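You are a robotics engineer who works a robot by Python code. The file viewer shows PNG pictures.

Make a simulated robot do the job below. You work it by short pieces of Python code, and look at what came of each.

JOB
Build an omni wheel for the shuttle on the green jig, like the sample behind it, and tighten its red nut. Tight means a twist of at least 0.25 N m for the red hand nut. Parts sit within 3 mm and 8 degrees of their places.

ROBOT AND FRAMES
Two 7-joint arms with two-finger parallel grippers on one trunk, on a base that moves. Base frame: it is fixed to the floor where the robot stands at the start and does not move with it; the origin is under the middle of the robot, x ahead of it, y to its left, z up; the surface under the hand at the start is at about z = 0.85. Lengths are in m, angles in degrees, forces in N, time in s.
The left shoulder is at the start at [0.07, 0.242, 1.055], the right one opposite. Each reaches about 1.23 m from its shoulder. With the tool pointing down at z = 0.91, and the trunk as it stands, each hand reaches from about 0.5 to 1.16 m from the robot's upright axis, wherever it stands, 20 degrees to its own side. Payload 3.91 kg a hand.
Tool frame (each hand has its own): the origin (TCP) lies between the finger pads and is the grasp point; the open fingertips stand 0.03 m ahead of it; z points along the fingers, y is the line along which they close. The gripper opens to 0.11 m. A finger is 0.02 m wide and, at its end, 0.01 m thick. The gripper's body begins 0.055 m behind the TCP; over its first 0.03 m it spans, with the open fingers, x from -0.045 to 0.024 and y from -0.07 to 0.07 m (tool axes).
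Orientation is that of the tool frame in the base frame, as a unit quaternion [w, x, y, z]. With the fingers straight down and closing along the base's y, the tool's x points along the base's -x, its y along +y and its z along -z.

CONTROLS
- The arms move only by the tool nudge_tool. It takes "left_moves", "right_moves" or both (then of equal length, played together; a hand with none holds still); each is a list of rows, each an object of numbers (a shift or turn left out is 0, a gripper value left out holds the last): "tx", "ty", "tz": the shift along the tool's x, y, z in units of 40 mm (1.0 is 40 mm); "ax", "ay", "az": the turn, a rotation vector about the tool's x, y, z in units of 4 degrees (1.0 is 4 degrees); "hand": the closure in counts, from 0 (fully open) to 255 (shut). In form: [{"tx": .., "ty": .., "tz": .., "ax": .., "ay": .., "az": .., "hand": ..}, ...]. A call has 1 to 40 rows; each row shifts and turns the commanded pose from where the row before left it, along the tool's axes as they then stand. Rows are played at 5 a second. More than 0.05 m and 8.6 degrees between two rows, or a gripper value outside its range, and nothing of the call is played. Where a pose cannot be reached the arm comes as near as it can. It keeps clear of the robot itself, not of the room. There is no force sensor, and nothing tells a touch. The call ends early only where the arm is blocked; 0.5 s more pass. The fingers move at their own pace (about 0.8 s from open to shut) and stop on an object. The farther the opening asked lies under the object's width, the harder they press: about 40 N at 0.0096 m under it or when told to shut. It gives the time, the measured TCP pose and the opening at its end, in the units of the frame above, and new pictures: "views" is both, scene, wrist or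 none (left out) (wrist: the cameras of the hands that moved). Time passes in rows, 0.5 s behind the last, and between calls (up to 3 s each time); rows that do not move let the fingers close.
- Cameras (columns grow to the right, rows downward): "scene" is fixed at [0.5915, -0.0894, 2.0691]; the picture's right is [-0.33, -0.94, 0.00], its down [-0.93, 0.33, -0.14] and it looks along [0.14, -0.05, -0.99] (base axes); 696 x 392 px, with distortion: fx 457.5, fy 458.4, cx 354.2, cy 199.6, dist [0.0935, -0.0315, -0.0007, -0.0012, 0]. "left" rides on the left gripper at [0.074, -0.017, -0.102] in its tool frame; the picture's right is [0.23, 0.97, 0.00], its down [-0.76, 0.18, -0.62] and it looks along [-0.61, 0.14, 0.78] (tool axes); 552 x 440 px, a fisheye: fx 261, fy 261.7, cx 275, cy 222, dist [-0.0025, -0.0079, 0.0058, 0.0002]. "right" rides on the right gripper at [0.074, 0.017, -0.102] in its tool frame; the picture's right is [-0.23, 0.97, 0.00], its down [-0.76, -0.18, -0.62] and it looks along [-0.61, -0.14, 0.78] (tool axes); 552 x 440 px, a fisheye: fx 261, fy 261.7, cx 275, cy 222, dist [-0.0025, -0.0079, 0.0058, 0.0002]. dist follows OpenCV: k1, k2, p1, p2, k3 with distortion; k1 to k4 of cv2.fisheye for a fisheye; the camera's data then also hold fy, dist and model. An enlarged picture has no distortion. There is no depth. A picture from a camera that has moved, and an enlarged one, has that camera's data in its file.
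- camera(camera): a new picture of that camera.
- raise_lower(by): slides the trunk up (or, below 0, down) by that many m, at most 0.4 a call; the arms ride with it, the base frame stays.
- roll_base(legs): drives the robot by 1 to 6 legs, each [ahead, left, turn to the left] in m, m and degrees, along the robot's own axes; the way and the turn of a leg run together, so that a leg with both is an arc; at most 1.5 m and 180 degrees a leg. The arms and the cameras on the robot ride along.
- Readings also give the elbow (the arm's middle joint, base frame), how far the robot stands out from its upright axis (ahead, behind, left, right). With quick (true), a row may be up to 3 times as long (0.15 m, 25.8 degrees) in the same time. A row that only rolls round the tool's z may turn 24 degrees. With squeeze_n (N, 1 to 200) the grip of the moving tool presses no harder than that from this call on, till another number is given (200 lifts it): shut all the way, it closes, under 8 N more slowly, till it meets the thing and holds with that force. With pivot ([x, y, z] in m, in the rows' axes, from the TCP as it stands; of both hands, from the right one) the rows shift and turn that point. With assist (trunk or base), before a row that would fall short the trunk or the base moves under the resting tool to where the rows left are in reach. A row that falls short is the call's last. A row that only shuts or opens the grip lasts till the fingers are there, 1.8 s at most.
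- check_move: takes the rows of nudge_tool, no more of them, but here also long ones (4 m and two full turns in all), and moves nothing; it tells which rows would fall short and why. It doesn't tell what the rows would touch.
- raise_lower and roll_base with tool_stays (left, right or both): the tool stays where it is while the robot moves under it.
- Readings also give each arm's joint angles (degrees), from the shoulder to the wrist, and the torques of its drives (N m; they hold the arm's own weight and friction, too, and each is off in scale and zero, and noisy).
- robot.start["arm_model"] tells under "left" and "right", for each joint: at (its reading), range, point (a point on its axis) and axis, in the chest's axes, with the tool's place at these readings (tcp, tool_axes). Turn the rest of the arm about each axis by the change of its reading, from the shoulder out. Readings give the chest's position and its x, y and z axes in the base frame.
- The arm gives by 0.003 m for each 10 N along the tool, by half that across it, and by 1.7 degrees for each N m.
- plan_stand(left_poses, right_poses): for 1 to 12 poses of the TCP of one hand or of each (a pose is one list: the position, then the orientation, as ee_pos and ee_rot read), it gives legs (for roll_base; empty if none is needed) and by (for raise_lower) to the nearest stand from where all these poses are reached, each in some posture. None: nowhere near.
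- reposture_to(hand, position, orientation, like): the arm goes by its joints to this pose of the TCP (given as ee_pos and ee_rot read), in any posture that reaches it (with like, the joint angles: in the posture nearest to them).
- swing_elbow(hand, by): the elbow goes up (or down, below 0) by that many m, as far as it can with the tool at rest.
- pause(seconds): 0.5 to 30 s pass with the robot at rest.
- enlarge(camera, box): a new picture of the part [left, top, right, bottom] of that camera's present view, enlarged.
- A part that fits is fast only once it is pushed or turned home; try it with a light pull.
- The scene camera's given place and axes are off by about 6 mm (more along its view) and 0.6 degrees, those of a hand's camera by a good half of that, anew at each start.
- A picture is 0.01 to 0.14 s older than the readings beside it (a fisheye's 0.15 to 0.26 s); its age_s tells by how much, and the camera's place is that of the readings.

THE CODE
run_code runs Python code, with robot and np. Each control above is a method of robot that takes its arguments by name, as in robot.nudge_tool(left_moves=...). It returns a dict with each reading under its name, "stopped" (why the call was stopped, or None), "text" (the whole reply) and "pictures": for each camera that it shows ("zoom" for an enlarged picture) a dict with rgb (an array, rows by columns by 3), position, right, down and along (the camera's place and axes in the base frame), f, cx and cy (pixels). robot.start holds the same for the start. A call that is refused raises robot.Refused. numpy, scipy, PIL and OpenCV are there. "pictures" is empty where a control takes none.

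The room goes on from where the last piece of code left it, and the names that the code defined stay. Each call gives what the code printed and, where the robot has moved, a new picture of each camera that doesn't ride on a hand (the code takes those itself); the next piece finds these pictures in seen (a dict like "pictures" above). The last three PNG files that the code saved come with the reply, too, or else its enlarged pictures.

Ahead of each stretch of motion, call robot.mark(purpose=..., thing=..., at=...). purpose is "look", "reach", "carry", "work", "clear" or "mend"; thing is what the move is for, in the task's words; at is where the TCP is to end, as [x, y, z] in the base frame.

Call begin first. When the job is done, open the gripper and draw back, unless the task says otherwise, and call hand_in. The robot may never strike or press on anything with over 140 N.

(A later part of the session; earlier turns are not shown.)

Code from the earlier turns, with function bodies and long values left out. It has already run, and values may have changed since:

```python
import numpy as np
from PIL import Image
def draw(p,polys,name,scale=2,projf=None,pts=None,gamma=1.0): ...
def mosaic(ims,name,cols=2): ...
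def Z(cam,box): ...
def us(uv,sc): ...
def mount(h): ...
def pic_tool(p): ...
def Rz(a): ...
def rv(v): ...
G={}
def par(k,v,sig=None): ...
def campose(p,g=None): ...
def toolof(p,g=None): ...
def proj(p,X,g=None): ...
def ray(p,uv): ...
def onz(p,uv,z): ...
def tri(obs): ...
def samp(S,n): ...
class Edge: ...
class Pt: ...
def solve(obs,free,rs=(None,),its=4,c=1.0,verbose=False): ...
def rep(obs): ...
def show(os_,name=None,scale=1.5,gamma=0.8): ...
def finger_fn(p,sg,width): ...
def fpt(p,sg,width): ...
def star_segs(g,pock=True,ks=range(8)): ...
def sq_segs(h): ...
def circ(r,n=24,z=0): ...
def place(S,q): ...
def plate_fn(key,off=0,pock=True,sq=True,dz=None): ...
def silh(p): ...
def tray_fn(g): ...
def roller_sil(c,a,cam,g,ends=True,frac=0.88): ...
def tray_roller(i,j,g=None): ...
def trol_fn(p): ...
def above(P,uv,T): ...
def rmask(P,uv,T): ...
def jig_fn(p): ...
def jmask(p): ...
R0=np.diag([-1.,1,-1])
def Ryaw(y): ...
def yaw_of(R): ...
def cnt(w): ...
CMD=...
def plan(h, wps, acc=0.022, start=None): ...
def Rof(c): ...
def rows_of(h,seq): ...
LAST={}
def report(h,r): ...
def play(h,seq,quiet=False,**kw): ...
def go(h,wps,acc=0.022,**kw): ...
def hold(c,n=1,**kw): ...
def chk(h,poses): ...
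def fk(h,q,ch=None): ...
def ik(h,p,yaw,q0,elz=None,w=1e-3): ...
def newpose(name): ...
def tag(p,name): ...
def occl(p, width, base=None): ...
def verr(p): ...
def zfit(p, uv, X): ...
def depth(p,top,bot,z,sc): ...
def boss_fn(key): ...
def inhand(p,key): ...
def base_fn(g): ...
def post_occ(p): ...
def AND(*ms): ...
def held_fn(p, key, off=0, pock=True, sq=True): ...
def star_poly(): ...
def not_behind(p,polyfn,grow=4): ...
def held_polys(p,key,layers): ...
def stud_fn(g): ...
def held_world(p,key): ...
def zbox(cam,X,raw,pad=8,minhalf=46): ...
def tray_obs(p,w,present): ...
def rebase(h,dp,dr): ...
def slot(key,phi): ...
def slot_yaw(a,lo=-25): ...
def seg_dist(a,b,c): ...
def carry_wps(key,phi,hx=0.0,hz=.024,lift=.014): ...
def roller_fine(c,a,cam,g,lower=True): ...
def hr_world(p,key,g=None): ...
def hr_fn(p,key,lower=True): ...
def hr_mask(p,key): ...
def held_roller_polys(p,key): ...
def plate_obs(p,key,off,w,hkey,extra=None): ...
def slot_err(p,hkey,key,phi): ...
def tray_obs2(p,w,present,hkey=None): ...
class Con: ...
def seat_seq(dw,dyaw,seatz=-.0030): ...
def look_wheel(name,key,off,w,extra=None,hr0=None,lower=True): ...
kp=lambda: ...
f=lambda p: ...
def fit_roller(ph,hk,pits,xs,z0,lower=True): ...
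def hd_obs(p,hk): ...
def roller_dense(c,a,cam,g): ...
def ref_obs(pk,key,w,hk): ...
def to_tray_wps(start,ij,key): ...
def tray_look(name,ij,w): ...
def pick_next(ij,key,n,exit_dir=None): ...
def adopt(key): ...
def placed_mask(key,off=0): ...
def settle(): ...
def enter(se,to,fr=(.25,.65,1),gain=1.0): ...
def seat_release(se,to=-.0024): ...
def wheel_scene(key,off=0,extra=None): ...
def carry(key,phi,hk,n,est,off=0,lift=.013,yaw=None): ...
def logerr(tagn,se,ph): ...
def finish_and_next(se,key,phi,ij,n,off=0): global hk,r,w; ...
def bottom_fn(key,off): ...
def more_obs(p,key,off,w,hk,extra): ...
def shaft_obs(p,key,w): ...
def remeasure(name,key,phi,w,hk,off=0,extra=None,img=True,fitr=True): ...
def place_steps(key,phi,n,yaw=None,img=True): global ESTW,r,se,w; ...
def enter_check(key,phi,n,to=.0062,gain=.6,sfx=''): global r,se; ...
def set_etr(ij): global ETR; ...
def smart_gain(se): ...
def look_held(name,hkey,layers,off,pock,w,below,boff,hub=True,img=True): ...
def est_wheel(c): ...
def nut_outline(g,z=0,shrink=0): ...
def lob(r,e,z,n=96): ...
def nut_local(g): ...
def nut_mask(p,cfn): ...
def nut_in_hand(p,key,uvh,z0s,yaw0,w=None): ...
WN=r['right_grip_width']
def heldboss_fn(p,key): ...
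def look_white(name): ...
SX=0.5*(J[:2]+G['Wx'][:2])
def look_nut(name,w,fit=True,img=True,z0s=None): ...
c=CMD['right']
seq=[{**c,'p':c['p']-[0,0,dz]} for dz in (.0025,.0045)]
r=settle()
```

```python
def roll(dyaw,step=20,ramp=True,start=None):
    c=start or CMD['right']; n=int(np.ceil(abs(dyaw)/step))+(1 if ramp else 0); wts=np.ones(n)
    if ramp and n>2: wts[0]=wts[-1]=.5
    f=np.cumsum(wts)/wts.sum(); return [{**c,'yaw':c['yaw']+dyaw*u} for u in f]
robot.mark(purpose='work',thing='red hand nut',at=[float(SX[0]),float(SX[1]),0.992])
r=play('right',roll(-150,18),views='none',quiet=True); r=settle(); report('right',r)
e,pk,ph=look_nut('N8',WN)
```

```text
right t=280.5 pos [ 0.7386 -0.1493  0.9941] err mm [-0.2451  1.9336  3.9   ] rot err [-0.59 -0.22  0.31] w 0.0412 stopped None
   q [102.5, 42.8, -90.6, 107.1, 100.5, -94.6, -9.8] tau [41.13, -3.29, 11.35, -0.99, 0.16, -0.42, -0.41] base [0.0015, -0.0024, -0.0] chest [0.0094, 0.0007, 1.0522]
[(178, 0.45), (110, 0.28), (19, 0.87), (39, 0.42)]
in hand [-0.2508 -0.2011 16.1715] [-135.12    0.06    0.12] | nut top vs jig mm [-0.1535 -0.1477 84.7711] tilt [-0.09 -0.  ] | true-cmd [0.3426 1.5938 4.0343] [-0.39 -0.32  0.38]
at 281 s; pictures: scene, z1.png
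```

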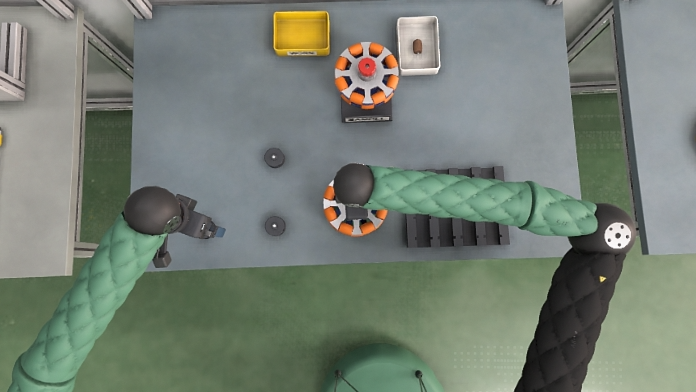

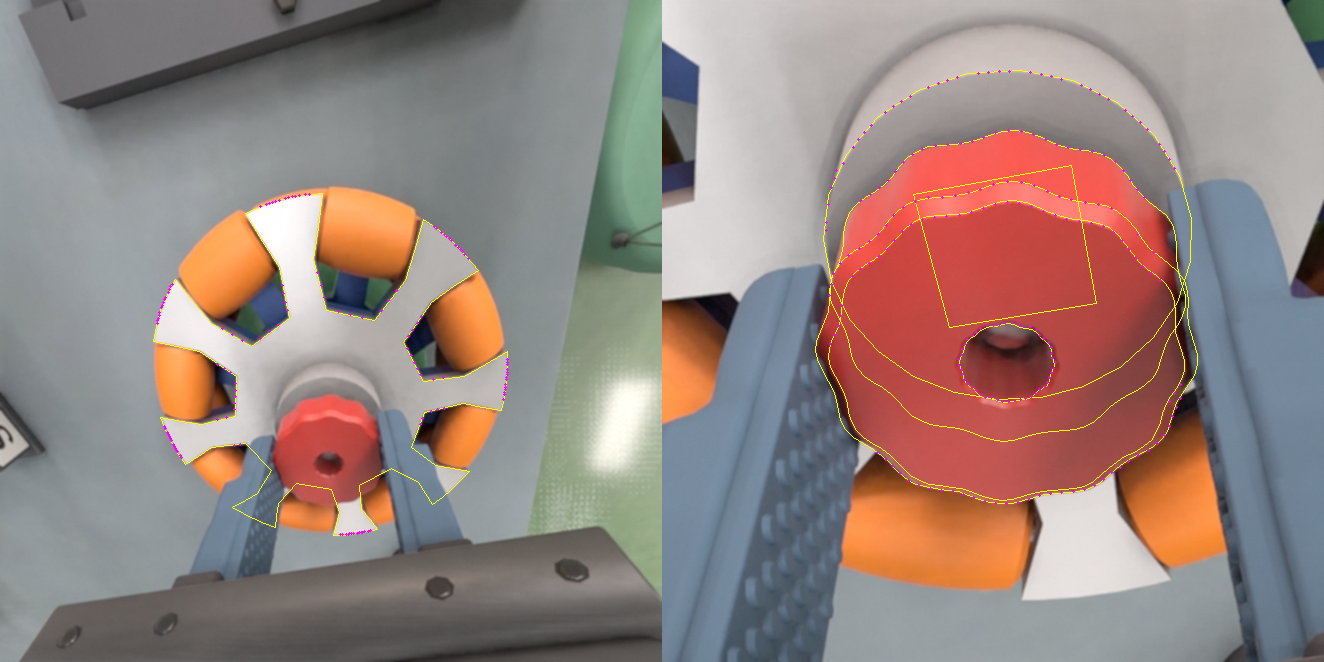

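```python
def stroke(c,dyaw,dz=0.0,step=22.5,e0=8.0):
    sg=np.sign(dyaw); m=abs(dyaw)-2*e0; n=int(np.ceil(m/step)); out=[]; y=c['yaw']; p=c['p'].copy()
    y+=sg*e0; out.append({**c,'yaw':y,'p':p.copy()})
    for i in range(n): y+=sg*m/n; out.append({**c,'yaw':y,'p':p.copy()})
    y+=sg*e0; p=p+[0,0,dz]; out.append({**c,'yaw':y,'p':p.copy()})
    return out
c=CMD['right']; print(c['yaw'])
seq=stroke(c,-174,dz=.0016)
print(robot.check_move(right_moves=rows_of('right',seq))['text'])
r=play('right',seq,views='none',quiet=True); r=settle(); report('right',r)
e,pk,ph=look_nut('N9',WN,img=False); Image.new('RGB',(8,8)).save('z1.png'); TURN=[(324,e[2])]
```

```text
74.00000000000003
every row is in reach
right t=283.4 pos [ 0.7399 -0.1493  0.9947] err mm [1.0549 1.9336 2.9   ] rot err [-0.4   0.08  0.1 ] w 0.0412 stopped None
   q [111.3, 42.2, -101.7, 106.9, 105.5, -87.9, 162.8] tau [42.58, -5.12, 12.89, -4.28, -0.3, -0.47, -0.28] base [0.0015, -0.0024, -0.0] chest [0.0107, 0.0004, 1.0488]
[(176, 0.36), (110, 0.24), (19, 0.9), (27, 0.44)]
in hand [-0.2194 -0.2154 16.0637] [-135.06    0.08    0.1 ] | nut top vs jig mm [-0.0668  0.2617 84.0824] tilt [0.01 0.04] | true-cmd [1.02   2.4354 1.6381] [-0.63 -0.04  0.08]
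at 283 s; pictures: scene, z1.png
```

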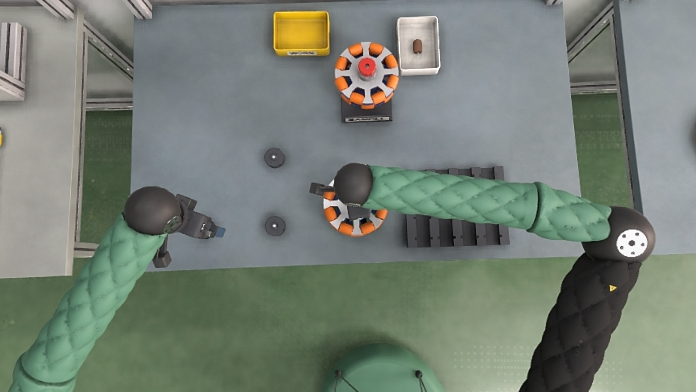

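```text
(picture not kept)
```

```python
c=dict(CMD['right']); 
op=cnt(.053)
s1=hold(c,1,hand=op)
s2=stroke(s1[-1],+330,-0.0006)
s3=hold(s2[-1],1,hand=255)
s4=stroke(s3[-1],-330,-0.0007)
seq=s1+s2+s3+s4
print(len(seq))
r=robot.check_move(right_moves=rows_of('right',seq)); print(r['text'])
print(LAST['r']['text'])
```

```text
34
every row is in reach
t: 282.9
left_ee_pos: [0.7991, 0.2047, 1.0797]
left_ee_rot: [-0.001, 0.343, 0.939, 0.0]
left_grip_width: 0.1097
left_joint angles: [103.8, 42.5, -84.5, 95.8, 101.5, -103.3, 14.9]
left_joint torques: [61.63, -4.31, 13.87, -0.76, 0.27, -0.13, -0.06]
left_elbow: [0.4798, 0.5804, 1.1533]
right_ee_pos: [0.7399, -0.1493, 0.9947]
right_ee_rot: [-0.002, 0.765, 0.643, -0.001]
right_grip_width: 0.0412
right_joint angles: [111.3, 42.2, -101.7, 106.9, 105.5, -88.0, 162.8]
right_joint torques: [43.24, -5.34, 12.82, -4.96, -0.28, -0.31, -0.41]
right_elbow: [0.4678, -0.5809, 1.1962]
right joints allow a turn about the tool's z of: [10.0, -330.0]
trunk travel left (down, up): [-0.497, 0.443]
robot x, y, heading: [0.0015, -0.0024, -0.0]
stands out: [0.86, 0.27, 0.668, 0.665]
chest position: [0.0108, 0.0003, 1.0486]
chest axes: [[1.0, 0.0001, -0.0099], [-0.0001, 1.0, -0.0004], [0.0099, 0.0004, 1.0]]
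at 283 s; pictures: scene
```

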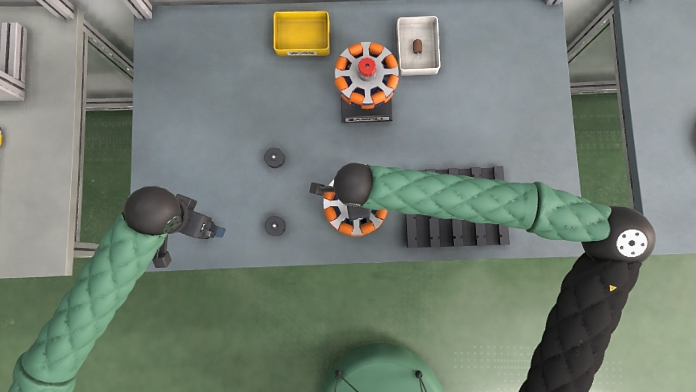

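```python
robot.mark(purpose='work',thing='red hand nut',at=[0.7399,-0.1493,0.9940])
r=play('right',s1+s2+s3,squeeze_n=25)
r=settle(); report('right',r)
e,pk,ph=look_nut('N10',WN)
```

```text
18 rows
right t=288.7 pos [ 0.7394 -0.15    0.992 ] err mm [0.5549 1.2336 0.8   ] rot err [-0.55 -0.05  0.31] w 0.0412 stopped None
   by picture: err mm [0.5026 1.0131 0.238 ] rot err [-0.64 -0.03  0.46]
   q [97.2, 42.6, -83.7, 107.0, 98.0, -98.8, -165.1] tau [42.56, -1.48, 13.49, 0.03, 0.42, -0.63, -0.5] base [0.0015, -0.0024, -0.0] chest [0.0113, 0.0002, 1.0488]
right t=289.2 pos [ 0.7394 -0.15    0.992 ] err mm [0.5549 1.2336 0.8   ] rot err [-0.55 -0.05  0.31] w 0.0412 stopped None
   q [97.2, 42.6, -83.7, 107.0, 98.0, -98.8, -165.1] tau [43.18, -2.17, 13.05, -0.42, 0.3, -0.7, -0.5] base [0.0015, -0.0024, -0.0] chest [0.0113, 0.0003, 1.0488]
[(174, 0.39), (113, 0.27), (20, 1.0), (31, 0.3)]
in hand [-1.0452 -0.2157 14.9777] [-135.36    0.06    0.13] | nut top vs jig mm [-0.0468  0.1726 83.8298] tilt [0.03 0.08] | true-cmd [1.6321 2.8353 0.8965] [-0.63  0.01  0.43]
at 289 s; pictures: scene, z1.png
```

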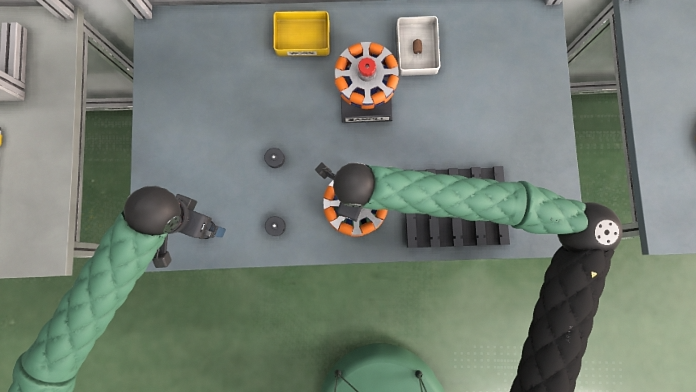

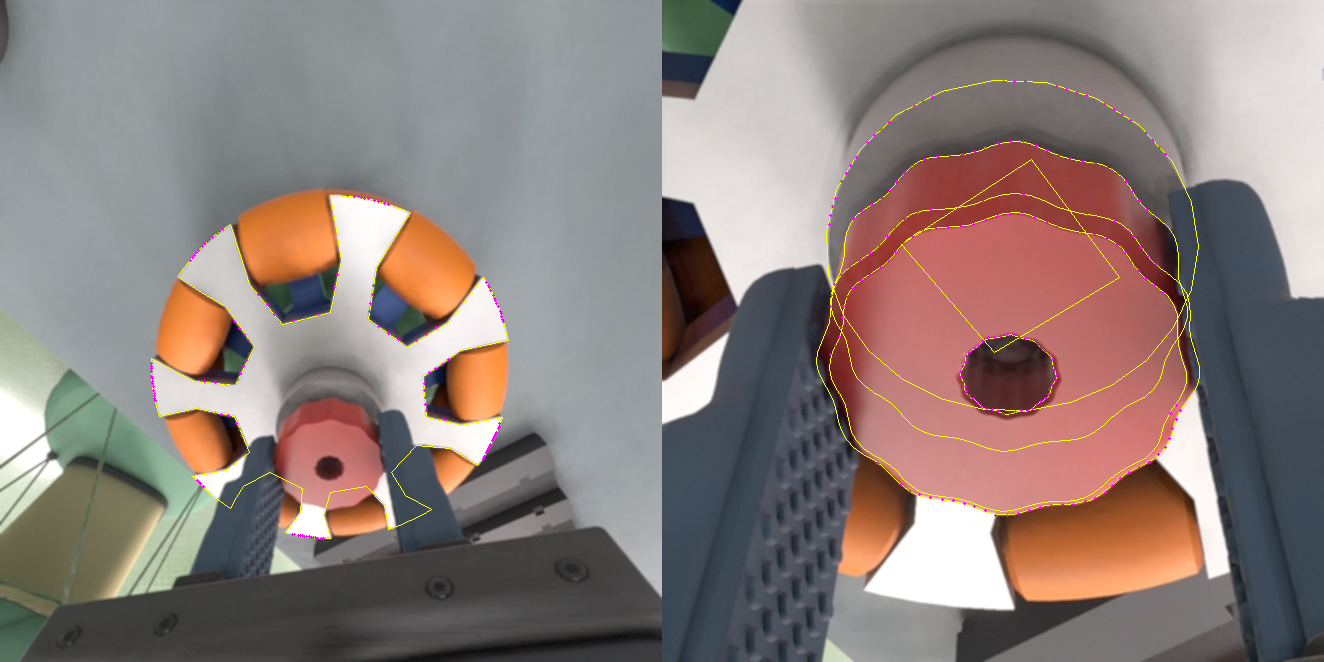

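```python
c=dict(CMD['right']); c['p']=c['p']+[0,0,-0.0006]
s4=stroke(c,-330,-0.0006)
r=robot.check_move(right_moves=rows_of('right',s4)); print(r['text'][:200])
robot.mark(purpose='work',thing='red hand nut',at=[0.7396,-0.1495,0.9910])
r=play('right',s4,squeeze_n=25)
r=settle(); report('right',r)
e,pk,ph=look_nut('N11',WN); TURN.append((654,e[2]))
```

```text
every row is in reach
16 rows
right t=292.8 pos [ 0.7391 -0.149   0.9921] err mm [0.2549 2.2336 2.1   ] rot err [-0.56  0.1   0.02] w 0.0412 stopped None
   by picture: err mm [0.1362 1.736  0.5208] rot err [-0.61  0.01  0.04]
   q [110.8, 42.2, -101.4, 107.0, 105.1, -88.0, 163.1] tau [43.62, -5.12, 14.64, -4.03, -0.37, -0.63, -0.42] base [0.0015, -0.0024, -0.0] chest [0.0108, 0.0001, 1.0493]
right t=293.3 pos [ 0.7391 -0.149   0.9921] err mm [0.2549 2.2336 2.1   ] rot err [-0.56  0.1   0.02] w 0.0412 stopped None
   q [110.8, 42.1, -101.4, 107.0, 105.1, -88.1, 163.1] tau [45.18, -5.41, 13.33, -4.48, -0.25, -0.44, -0.39] base [0.0015, -0.0024, -0.0] chest [0.0107, 0.0001, 1.0493]
[(174, 0.37), (106, 0.24), (19, 0.94), (31, 0.39)]
in hand [-0.9785 -0.222  14.8262] [-135.37    0.08    0.15] | nut top vs jig mm [-0.0354  0.2539 82.6789] tilt [0.04 0.06] | true-cmd [1.1994 3.1893 0.7936] [-0.7   0.   -0.06]
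at 293 s; pictures: scene, z1.png
```

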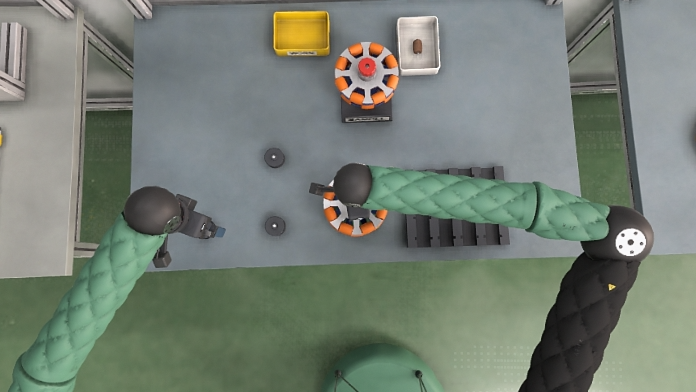

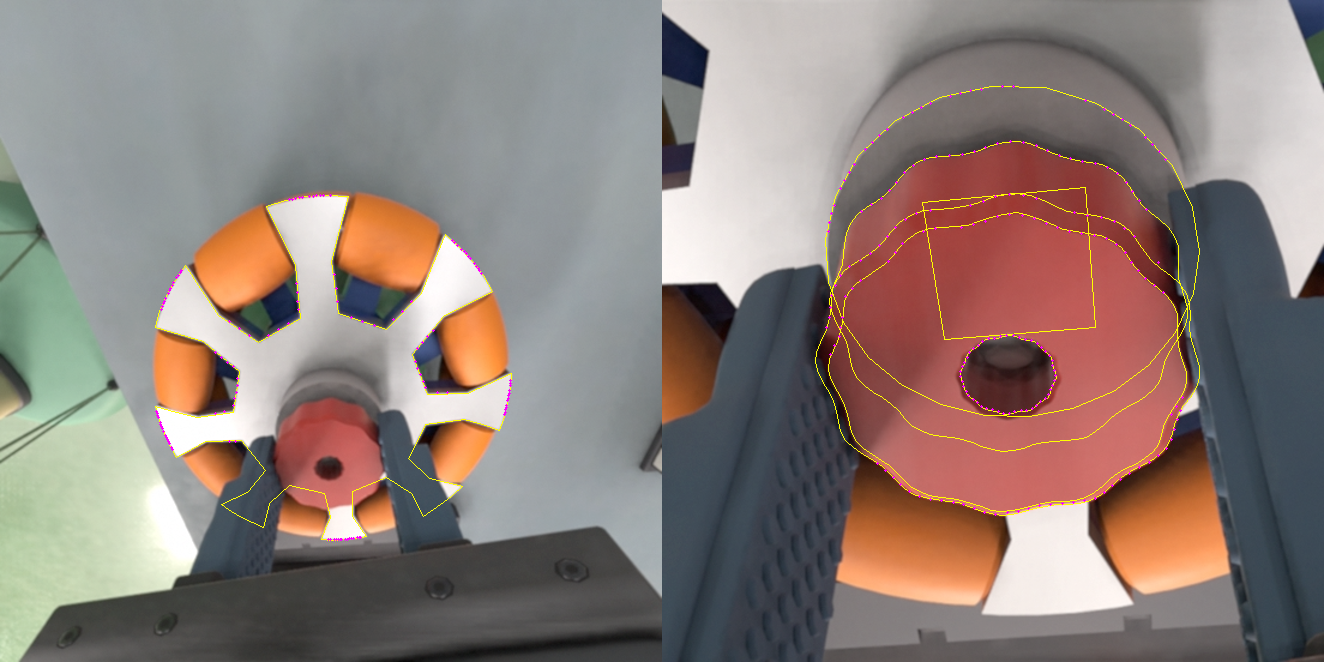

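```python
c=dict(CMD['right'])
s1=hold(c,1,hand=op)
s2=stroke(s1[-1],+330,0.0)
s3=hold(s2[-1],1,hand=255)
c3=dict(s3[-1]); c3['p']=c3['p']+[0,0,-0.0006]
s4=stroke(c3,-330,-0.0007)
seq=s1+s2+s3+s4
r=robot.check_move(right_moves=rows_of('right',seq)); print(r['text'][:200])
robot.mark(purpose='work',thing='red hand nut',at=[0.7396,-0.1495,0.9900])
r=play('right',seq,squeeze_n=25)
r=settle(); report('right',r)
e,pk,ph=look_nut('N12',WN); TURN.append((984,e[2]))
```

```text
every row is in reach
34 rows
right t=301.5 pos [ 0.739  -0.15    0.9908] err mm [0.1549 1.2336 2.1   ] rot err [-0.41 -0.08  0.18] w 0.0412 stopped None
   by picture: err mm [ 0.2841 -0.3953  1.3678] rot err [-0.69 -0.08  0.03]
   q [110.8, 42.3, -101.5, 107.1, 104.9, -87.9, 163.0] tau [41.47, -7.03, 13.29, -1.77, 0.45, 0.21, -0.45] base [0.0015, -0.0024, -0.0] chest [0.0104, -0.0004, 1.0498]
right t=302.0 pos [ 0.739  -0.15    0.9908] err mm [0.1549 1.2336 2.1   ] rot err [-0.41 -0.08  0.02] w 0.0412 stopped None
   q [110.8, 42.3, -101.5, 107.1, 104.9, -87.9, 163.1] tau [41.82, -7.82, 13.23, -2.25, 0.33, 0.19, -0.33] base [0.0015, -0.0024, -0.0] chest [0.0106, -0.0004, 1.0498]
[(172, 0.43), (104, 0.22), (19, 0.93), (38, 0.35)]
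in hand [ 0.2849 -0.1976 15.6354] [-135.6     0.05    0.11] | nut top vs jig mm [-0.0179  0.3231 81.3632] tilt [-0.    0.11] | true-cmd [0.9503 2.0244 1.5924] [-0.71 -0.09 -0.02]
at 302 s; pictures: scene, z1.png
```

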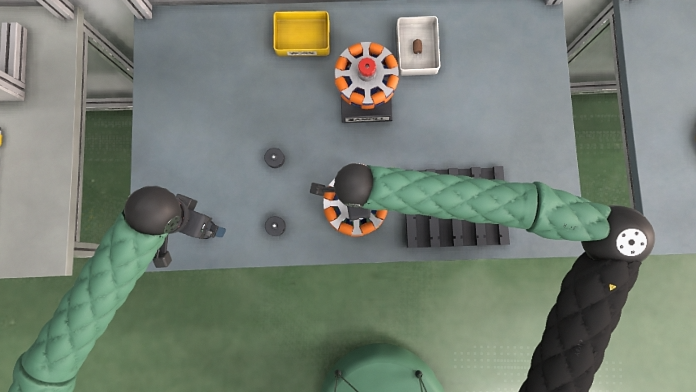

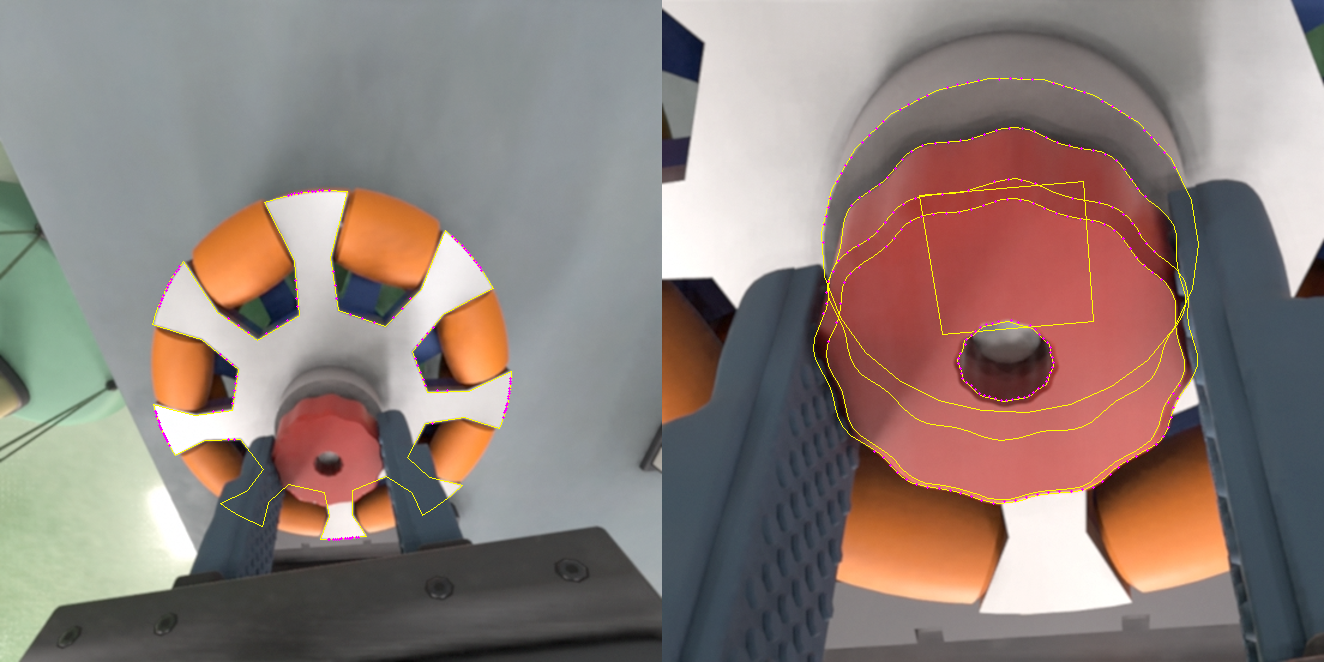

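```python
c=dict(CMD['right'])
s1=hold(c,1,hand=op)
s2=stroke(s1[-1],+330,-0.0003)
s3=hold(s2[-1],1,hand=255)
c3=dict(s3[-1]); c3['p']=c3['p']+[0,0,-0.0005]
s4=stroke(c3,-240,-0.0004)
seq=s1+s2+s3+s4
r=robot.check_move(right_moves=rows_of('right',seq)); print(r['text'][:200])
robot.mark(purpose='work',thing='red hand nut',at=[0.7396,-0.1495,0.9890])
r=play('right',seq,squeeze_n=14)
r=settle(); report('right',r)
e,pk,ph=look_nut('N13',WN); TURN.append((1224,e[2]))
```

```text
every row is in reach
30 rows
right t=310.0 pos [ 0.7396 -0.1502  0.9886] err mm [0.7549 1.0336 1.1   ] rot err [-0.61 -0.14  0.02] w 0.0411 stopped None
   by picture: err mm [1.0618 0.8857 1.9152] rot err [-0.6  -0.37  0.08]
   q [105.8, 42.8, -95.1, 107.2, 102.2, -91.8, 74.1] tau [42.46, -5.23, 12.99, -2.19, 0.33, -0.85, -0.65] base [0.0015, -0.0024, -0.0] chest [0.011, 0.0001, 1.049]
right t=310.5 pos [ 0.7396 -0.1502  0.9886] err mm [0.7549 1.0336 1.1   ] rot err [-0.61 -0.14  0.13] w 0.0411 stopped None
   q [105.8, 42.8, -95.1, 107.2, 102.2, -91.8, 74.1] tau [42.3, -4.14, 12.0, -2.2, 0.41, -0.72, -0.56] base [0.0015, -0.0024, -0.0] chest [0.011, 0.0001, 1.049]
[(183, 0.47), (107, 0.19), (19, 0.8), (36, 0.25)]
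in hand [-0.5812 -0.1983 15.0517] [-135.59    0.04    0.14] | nut top vs jig mm [-0.2931  0.0511 80.2767] tilt [-0.13  0.  ] | true-cmd [-0.0957  2.3218  1.1183] [-0.56 -0.42  0.11]
at 311 s; pictures: scene, z1.png
```

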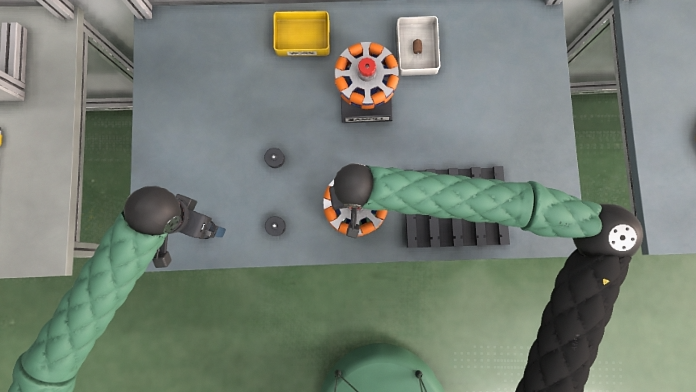

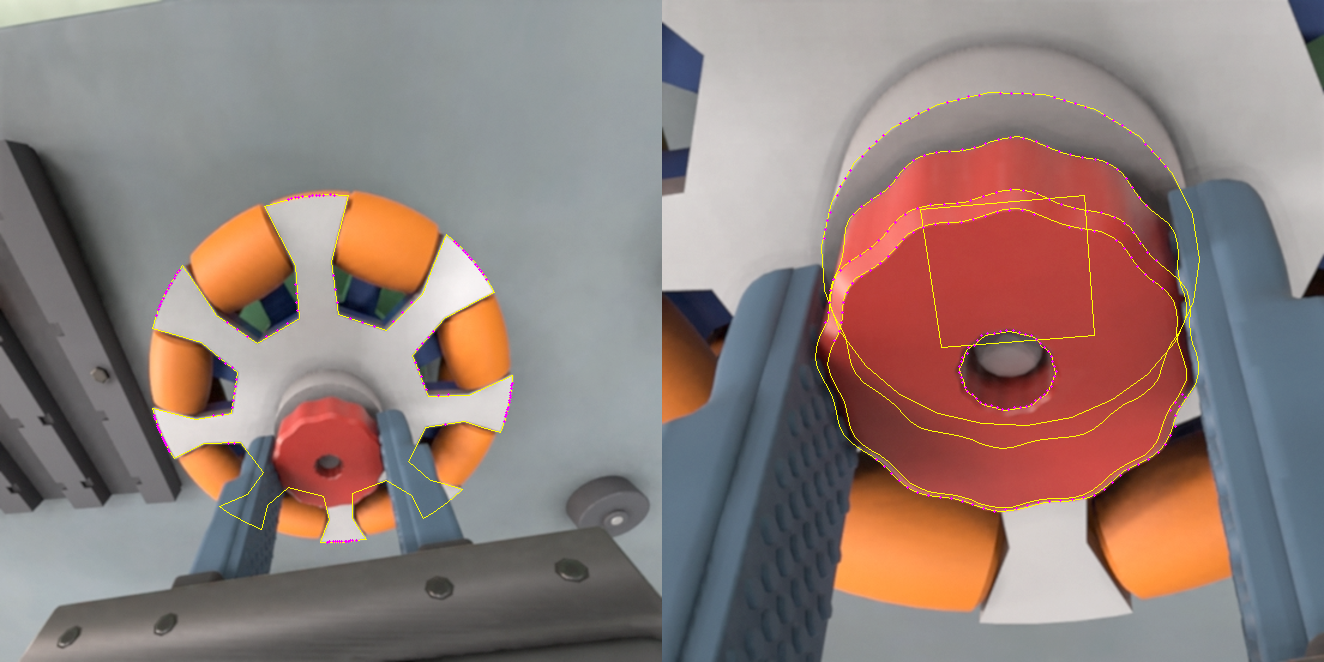

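```python
def tau7(n=6):
    v=[]
    for i in range(n):
        r=robot.camera(camera='right')
        if 'right_joint torques' in r: v.append(r['right_joint torques'][6])
    return v
print(tau7())
robot.mark(purpose='work',thing='red hand nut',at=[0.7396,-0.1495,0.9885])
for k in range(3):
    c=dict(CMD['right'])
    seq=[{**c,'yaw':c['yaw']-10*(i+1)} for i in range(3)]
    r=play('right',seq,squeeze_n=14,views='none')
    v=tau7(); t7=np.mean(v+[r['right_joint torques'][6]]); print('tau7',v,t7)
    if t7>-0.25 or r['stopped']: break
e,pk,ph=look_nut('N14',WN); print(CMD['right'])
```

```text
[]
3 rows
right t=311.5 pos [ 0.7396 -0.1502  0.9885] err mm [0.7549 1.0336 1.    ] rot err [-0.57 -0.    0.01] w 0.0411 stopped None
   q [106.5, 42.7, -96.4, 107.3, 102.4, -90.9, 104.0] tau [42.95, -3.79, 12.67, -2.02, 0.27, -0.82, -0.48] base [0.0015, -0.0024, -0.0] chest [0.0109, 0.0009, 1.0528]
tau7 [] -0.48
3 rows
right t=312.5 pos [ 0.7397 -0.1502  0.9884] err mm [0.8549 1.0336 0.9   ] rot err [-0.43 -0.06  0.36] w 0.0411 stopped None
   q [108.9, 42.4, -99.2, 107.1, 104.0, -89.3, 133.3] tau [45.14, -6.15, 14.67, -2.33, 0.09, -0.13, -0.5] base [0.0015, -0.0024, -0.0] chest [0.0113, 0.0007, 1.0503]
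tau7 [] -0.5
3 rows
right t=313.6 pos [ 0.7397 -0.1502  0.9882] err mm [0.8549 1.0336 0.7   ] rot err [-0.41 -0.08  0.02] w 0.0411 stopped None
   q [110.4, 42.3, -101.1, 107.2, 104.8, -88.0, 163.2] tau [45.15, -6.36, 14.34, -2.28, 0.28, -0.65, -0.37] base [0.0015, -0.0024, -0.0] chest [0.0115, 0.001, 1.0502]
tau7 [] -0.37
[(172, 0.44), (101, 0.22), (11, 1.13), (36, 0.32)]
in hand [-0.4979 -0.2083 14.9004] [-135.68    0.07    0.1 ] | nut top vs jig mm [-0.0452  0.2927 80.004 ] tilt [ 0.06 -0.02] | true-cmd [1.0912 2.7232 0.696 ] [-0.57  0.    0.02]
{'p': array([ 0.7388, -0.1512,  0.9875]), 'yaw': np.float64(-100.00000000000006), 'tilt': array([0.5 , 0.15]), 'hand': 255}
at 314 s; pictures: scene, z1.png
```

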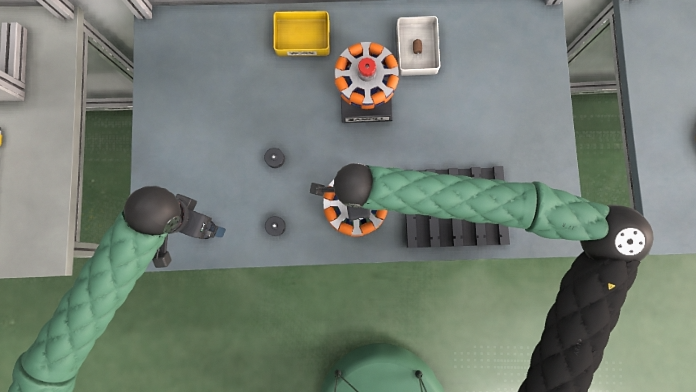

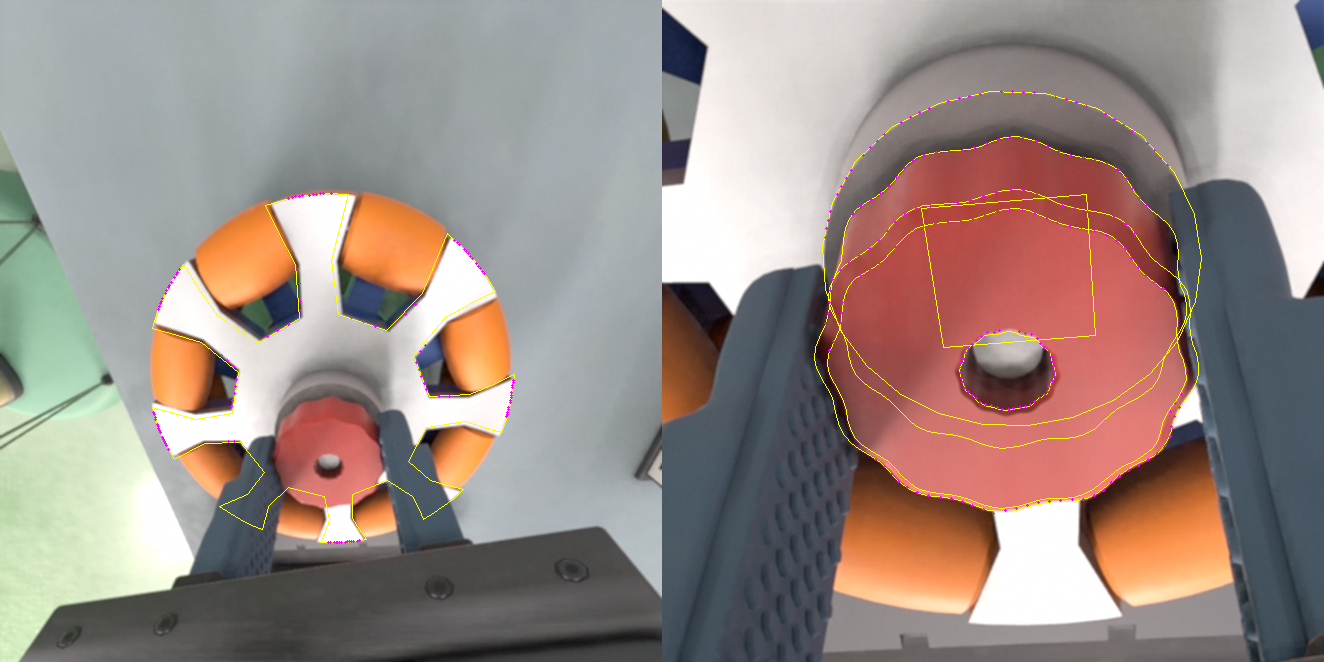

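```python
r=settle(); report('right',r)
e,pk,ph=look_nut('N15',WN); TURN.append((1314,e[2])); print(np.degrees(G['Wx'][3:]))
```

```text
right t=314.1 pos [ 0.7397 -0.1502  0.9882] err mm [0.8549 1.0336 0.7   ] rot err [-0.41 -0.08  0.02] w 0.0411 stopped None
   q [110.4, 42.3, -101.1, 107.2, 104.8, -88.0, 163.2] tau [44.05, -5.3, 14.79, -3.14, 0.34, -0.75, -0.41] base [0.0015, -0.0024, -0.0] chest [0.0116, 0.0011, 1.0502]
[(179, 0.37), (104, 0.27), (19, 0.89), (36, 0.38)]
in hand [-0.5161 -0.2191 14.9477] [-135.67    0.08    0.1 ] | nut top vs jig mm [-0.0294  0.2977 80.0441] tilt [ 0.07 -0.  ] | true-cmd [1.1242 2.7483 0.7831] [-0.58  0.01 -0.05]
[-17.3274   0.       0.    ]
at 314 s; pictures: scene, z1.png
```

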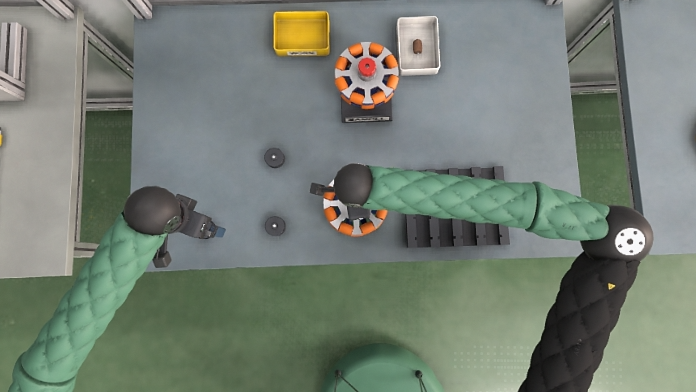

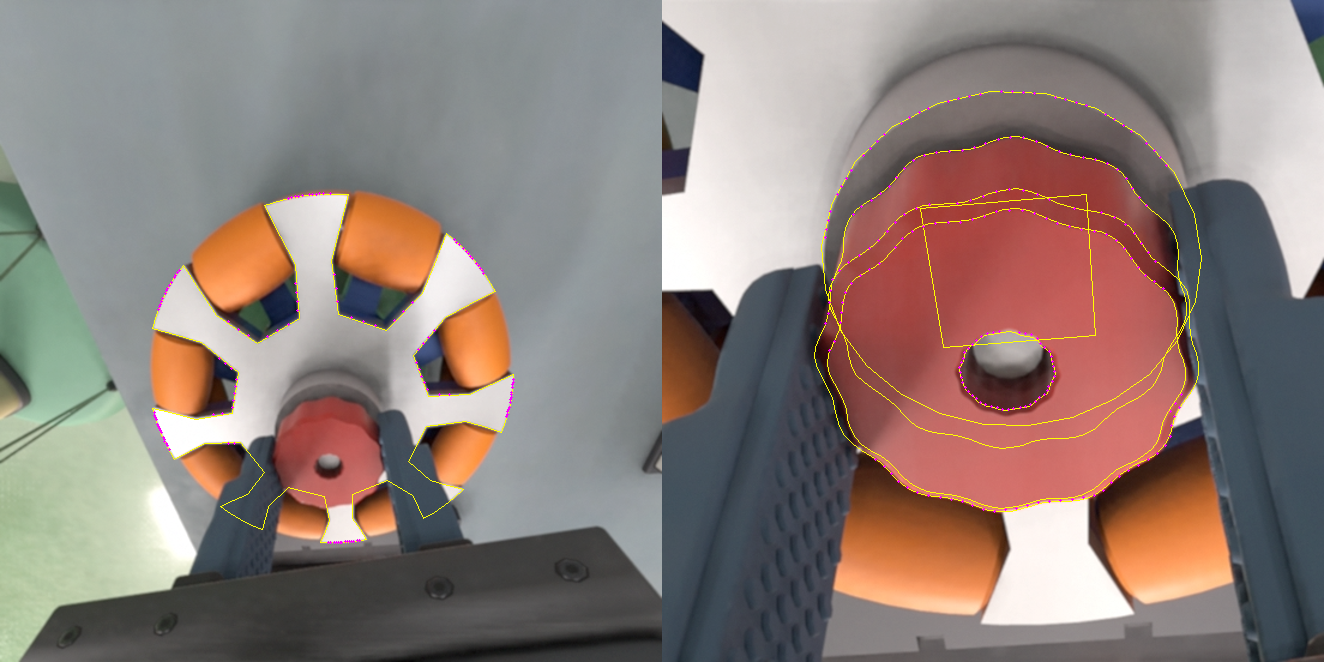

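```python
c=dict(CMD['right'])
s1=hold(c,1,hand=op)
s2=stroke(s1[-1],+270,0.0)
s3=hold(s2[-1],1,hand=255)
seq=s1+s2+s3
r=robot.check_move(right_moves=rows_of('right',seq)); print(r['text'][:200])
robot.mark(purpose='work',thing='red hand nut',at=[0.7396,-0.1495,0.9880])
r=play('right',seq,squeeze_n=14,views='none')
TQ=[]
for k in range(6):
    c=dict(CMD['right'])
    if k==0: c['p']=c['p']+[0,0,-0.0003]
    seq=[{**c,'yaw':c['yaw']-d} for d in (8,20)]
    r=play('right',seq,squeeze_n=14,views='none')
    t7=r['right_joint torques'][6]; TQ.append((CMD['right']['yaw'],t7,r['right_grip_width']))
    if t7>-0.22 or r['stopped'] or r['right_grip_width']>0.0416: break
r=settle(); report('right',r)
e,pk,ph=look_nut('N16',WN); print(TQ)
```

```text
every row is in reach
16 rows
right t=319.0 pos [ 0.74   -0.1504  0.9882] err mm [1.1549 0.8336 0.7   ] rot err [-0.28 -0.29  0.24] w 0.0411 stopped None
   q [98.2, 42.9, -85.5, 107.3, 98.3, -97.3, -105.2] tau [44.82, -1.96, 15.42, -0.88, 0.16, -0.92, -0.29] base [0.0015, -0.0024, -0.0] chest [0.0113, 0.0012, 1.0508]
2 rows
right t=319.8 pos [ 0.7399 -0.1505  0.9881] err mm [1.0549 0.7336 0.9   ] rot err [-0.42 -0.29  0.34] w 0.0411 stopped None
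   q [99.0, 42.9, -86.5, 107.3, 98.7, -96.7, -85.2] tau [46.21, -2.49, 14.56, -1.63, 0.23, -0.86, -0.35] base [0.0015, -0.0024, -0.0] chest [0.0102, -0.0009, 1.0487]
2 rows
right t=320.7 pos [ 0.7398 -0.1506  0.9881] err mm [0.9549 0.6336 0.9   ] rot err [-0.29 -0.25  0.2 ] w 0.0411 stopped None
   q [99.3, 43.0, -87.2, 107.4, 98.7, -96.3, -65.1] tau [45.74, -3.04, 15.01, -0.37, 0.35, -0.89, -0.39] base [0.0015, -0.0024, -0.0] chest [0.0102, 0.0009, 1.0537]
2 rows
right t=321.4 pos [ 0.7397 -0.1507  0.9888] err mm [0.8549 0.5336 1.6   ] rot err [-0.41 -0.22  0.2 ] w 0.0411 stopped None
   q [100.4, 43.0, -88.3, 107.3, 99.3, -95.7, -45.3] tau [45.85, -2.79, 13.44, -1.0, 0.24, -0.84, -0.48] base [0.0015, -0.0024, -0.0] chest [0.0111, 0.0009, 1.0503]
2 rows
right t=322.2 pos [ 0.7396 -0.1507  0.9887] err mm [0.7549 0.5336 1.5   ] rot err [-0.5  -0.15  0.08] w 0.0411 stopped None
   q [100.7, 43.0, -89.1, 107.3, 99.4, -95.2, -25.3] tau [43.55, -3.87, 13.97, -1.3, 0.12, -0.08, -0.63] base [0.0015, -0.0024, -0.0] chest [0.0113, -0.0, 1.0543]
2 rows
right t=322.9 pos [ 0.7395 -0.1507  0.9886] err mm [0.6549 0.5336 1.4   ] rot err [-0.59 -0.22 -0.11] w 0.0411 stopped None
   q [101.7, 43.0, -90.2, 107.3, 99.9, -94.6, -5.2] tau [45.26, -4.66, 14.92, -2.5, 0.19, -0.11, -0.54] base [0.0015, -0.0024, -0.0] chest [0.0116, 0.0003, 1.0525]
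2 rows
right t=323.7 pos [ 0.7393 -0.1506  0.9885] err mm [0.4549 0.6336 1.3   ] rot err [-0.45 -0.25  0.05] w 0.0411 stopped None
   q [102.9, 42.9, -91.4, 107.3, 100.6, -94.0, 14.6] tau [45.25, -4.49, 15.24, -1.9, 0.06, -0.11, -0.25] base [0.0015, -0.0024, -0.0] chest [0.0104, 0.001, 1.0492]
right t=324.2 pos [ 0.7393 -0.1506  0.9885] err mm [0.4549 0.6336 1.3   ] rot err [-0.5  -0.15  0.05] w 0.0411 stopped None
   q [102.9, 42.9, -91.4, 107.3, 100.6, -94.0, 14.6] tau [45.19, -5.16, 15.83, -1.45, 0.25, -0.22, -0.48] base [0.0015, -0.0024, -0.0] chest [0.0105, 0.0011, 1.0492]
[(181, 0.47), (112, 0.28), (18, 0.87), (35, 0.4)]
in hand [-0.9616 -0.2258 15.1357] [-135.87    0.07    0.13] | nut top vs jig mm [-0.1877 -0.0849 79.3812] tilt [-0.04 -0.06] | true-cmd [-0.2194  1.2524  0.6061] [-0.39 -0.33  0.05]
[(np.float64(149.99999999999997), -0.35, 0.0411), (np.float64(129.99999999999997), -0.39, 0.0411), (np.float64(109.99999999999997), -0.48, 0.0411), (np.float64(89.99999999999997), -0.63, 0.0411), (np.float64(69.99999999999997), -0.54, 0.0411), (np.float64(49.99999999999997), -0.25, 0.0411)]
at 324 s; pictures: scene, z1.png
```

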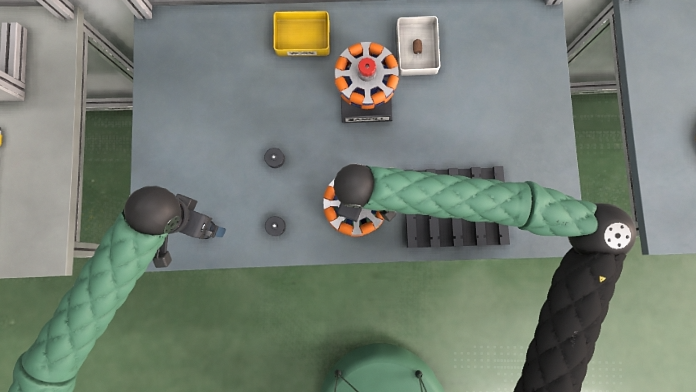

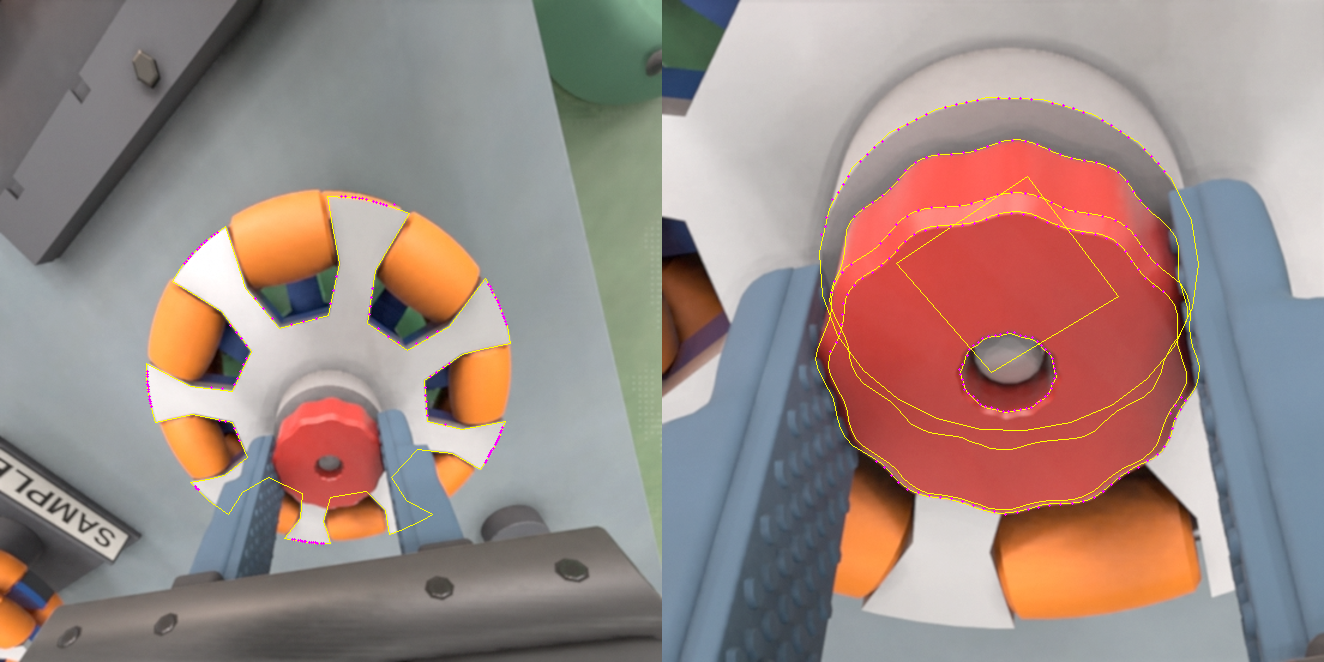

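```python
TURN.append((1434,e[2]))
robot.mark(purpose='work',thing='red hand nut',at=[0.7396,-0.1495,0.9875])
for k in range(7):
    c=dict(CMD['right'])
    if k==0: c['p']=c['p']+[0,0,-0.0003]
    seq=[{**c,'yaw':c['yaw']-d} for d in (8,20)]
    r=play('right',seq,squeeze_n=14,views='none')
    t7=r['right_joint torques'][6]; TQ.append((round(float(CMD['right']['yaw'])),t7,r['right_grip_width']))
    if t7>-0.18 or r['stopped'] or r['right_grip_width']>0.0416: break
r=settle(); report('right',r)
e,pk,ph=look_nut('N17',WN); print(TQ[6:])
```

```text
2 rows
right t=325.0 pos [ 0.7397 -0.1502  0.9885] err mm [0.8549 1.0336 1.6   ] rot err [-0.5  -0.15  0.49] w 0.0412 stopped None
   q [103.1, 42.8, -92.1, 107.2, 100.8, -93.5, 34.0] tau [45.32, -4.93, 15.25, -2.34, 0.33, -0.08, -0.19] base [0.0015, -0.0024, -0.0] chest [0.011, 0.0002, 1.053]
2 rows
right t=326.1 pos [ 0.7401 -0.1488  0.9877] err mm [1.2549 2.4336 0.8   ] rot err [-0.51 -0.04  0.67] w 0.0423 stopped None
   q [104.4, 42.9, -93.5, 107.2, 101.6, -92.6, 53.7] tau [45.75, -3.94, 14.55, 0.04, 0.41, -0.96, -0.16] base [0.0015, -0.0024, -0.0] chest [0.0111, 0.0001, 1.0509]
right t=326.6 pos [ 0.7401 -0.1488  0.9877] err mm [1.2549 2.4336 0.8   ] rot err [-0.51 -0.04  0.56] w 0.0423 stopped None
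   q [104.4, 42.9, -93.5, 107.2, 101.5, -92.6, 53.8] tau [44.72, -4.43, 13.77, -0.65, 0.58, -1.03, -0.26] base [0.0015, -0.0024, -0.0] chest [0.0111, 0.0001, 1.0509]
[(94, 0.98), (122, 0.21), (23, 0.83), (36, 0.31)]
in hand [-1.6127 -0.5841 17.7791] [-139.02   -0.      0.  ] | nut top vs jig mm [ 1.5167 -0.0409 76.7202] tilt [-0.18 -0.1 ] | true-cmd [0.5742 2.1704 0.8872] [-0.4  -0.33  0.42]
[(30, -0.19, 0.0412), (10, -0.16, 0.0423)]
at 327 s; pictures: scene, z1.png
```

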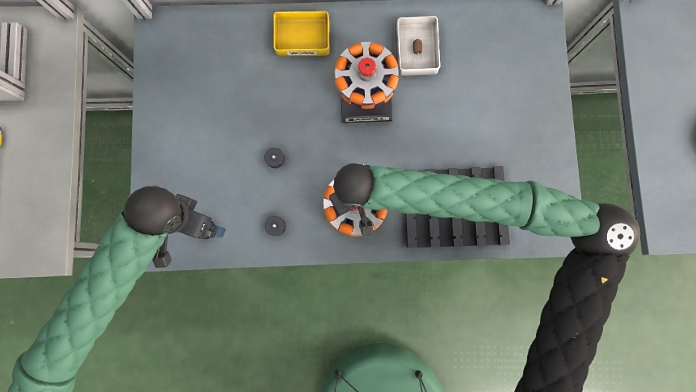

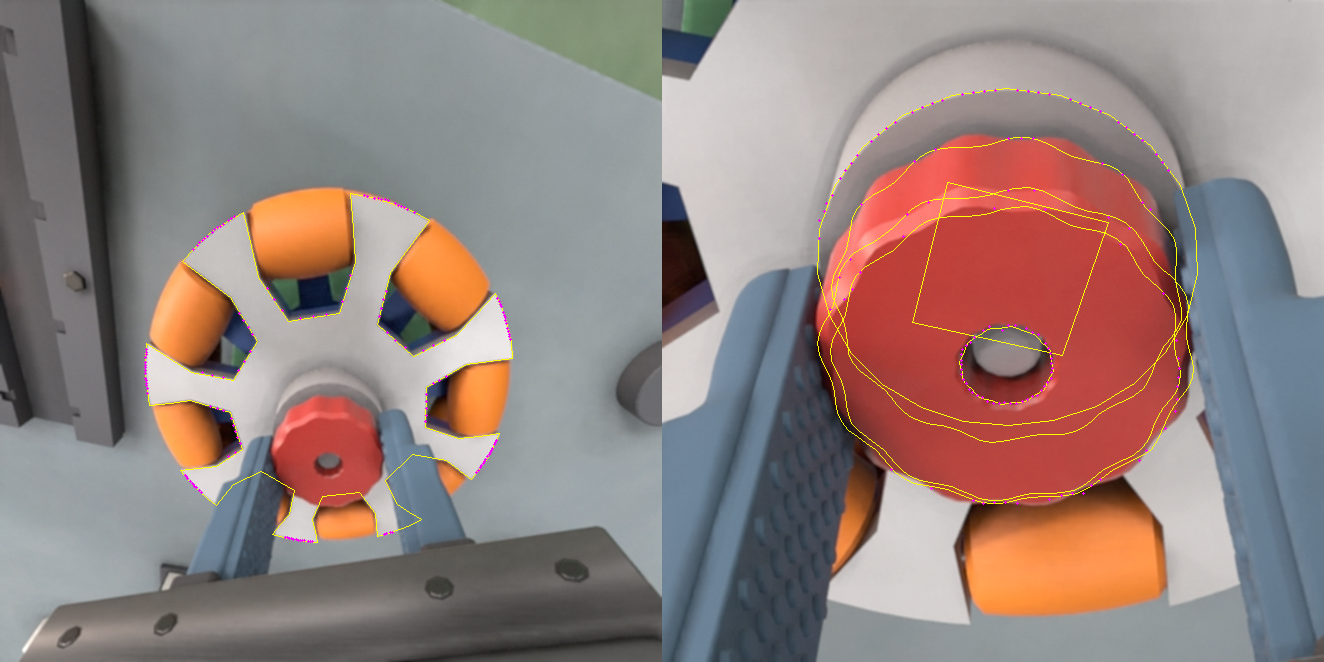

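```python
H16=np.r_[R0.T@np.array([-0.0009,-0.0002,0.0151]),np.radians([-135.87,0.07,0.13])]
def fit_inhand(ph,w,starts=(0,5,10,15,20,25),base=None):
    base=H16 if base is None else base
    def fn(g):
        R,t=toolof(ph,g); return place(nut_local(g),g['Hn'])@(R@R0).T+t
    res=[]
    for s in starts:
        G['Hn']=base.copy(); G['Hn'][3]+=np.radians(s)
        o=Edge(ph,fn,['Hn','ng'],1,.5,AND(nut_mask(ph,lambda:toolof(ph)[1]+toolof(ph)[0]@R0@G['Hn'][:3]),occl(ph,w)),thr=1.5)
        solve([o],['Hn'],rs=(8,4,2),its=3); print(s,R0@G['Hn'][:3]*1000,np.degrees(G['Hn'][3:]).round(2),end=' '); rep([o]); res.append(G['Hn'].copy())
    return res
res=fit_inhand(ph,0.0423)
```

```text
0 [-1.1218 -0.1728 15.8322] [-135.87    0.      0.04] [(108, 0.99)]
5 [-0.636  -0.1232 15.1769] [-129.16    0.03    0.04] [(109, 0.81)]
10 [ 0.1212 -0.1718 15.1639] [-120.4     0.01    0.1 ] [(192, 0.43)]
15 [ 0.1275 -0.1754 15.1496] [-120.36   -0.01    0.11] [(195, 0.44)]
20 [ 0.1312 -0.1733 15.1373] [-120.38   -0.01    0.1 ] [(194, 0.47)]
25 [ 0.043   0.018  14.5464] [-116.42    0.      0.04] [(122, 0.97)]
at 327 s; pictures: none, as the robot has not moved
```

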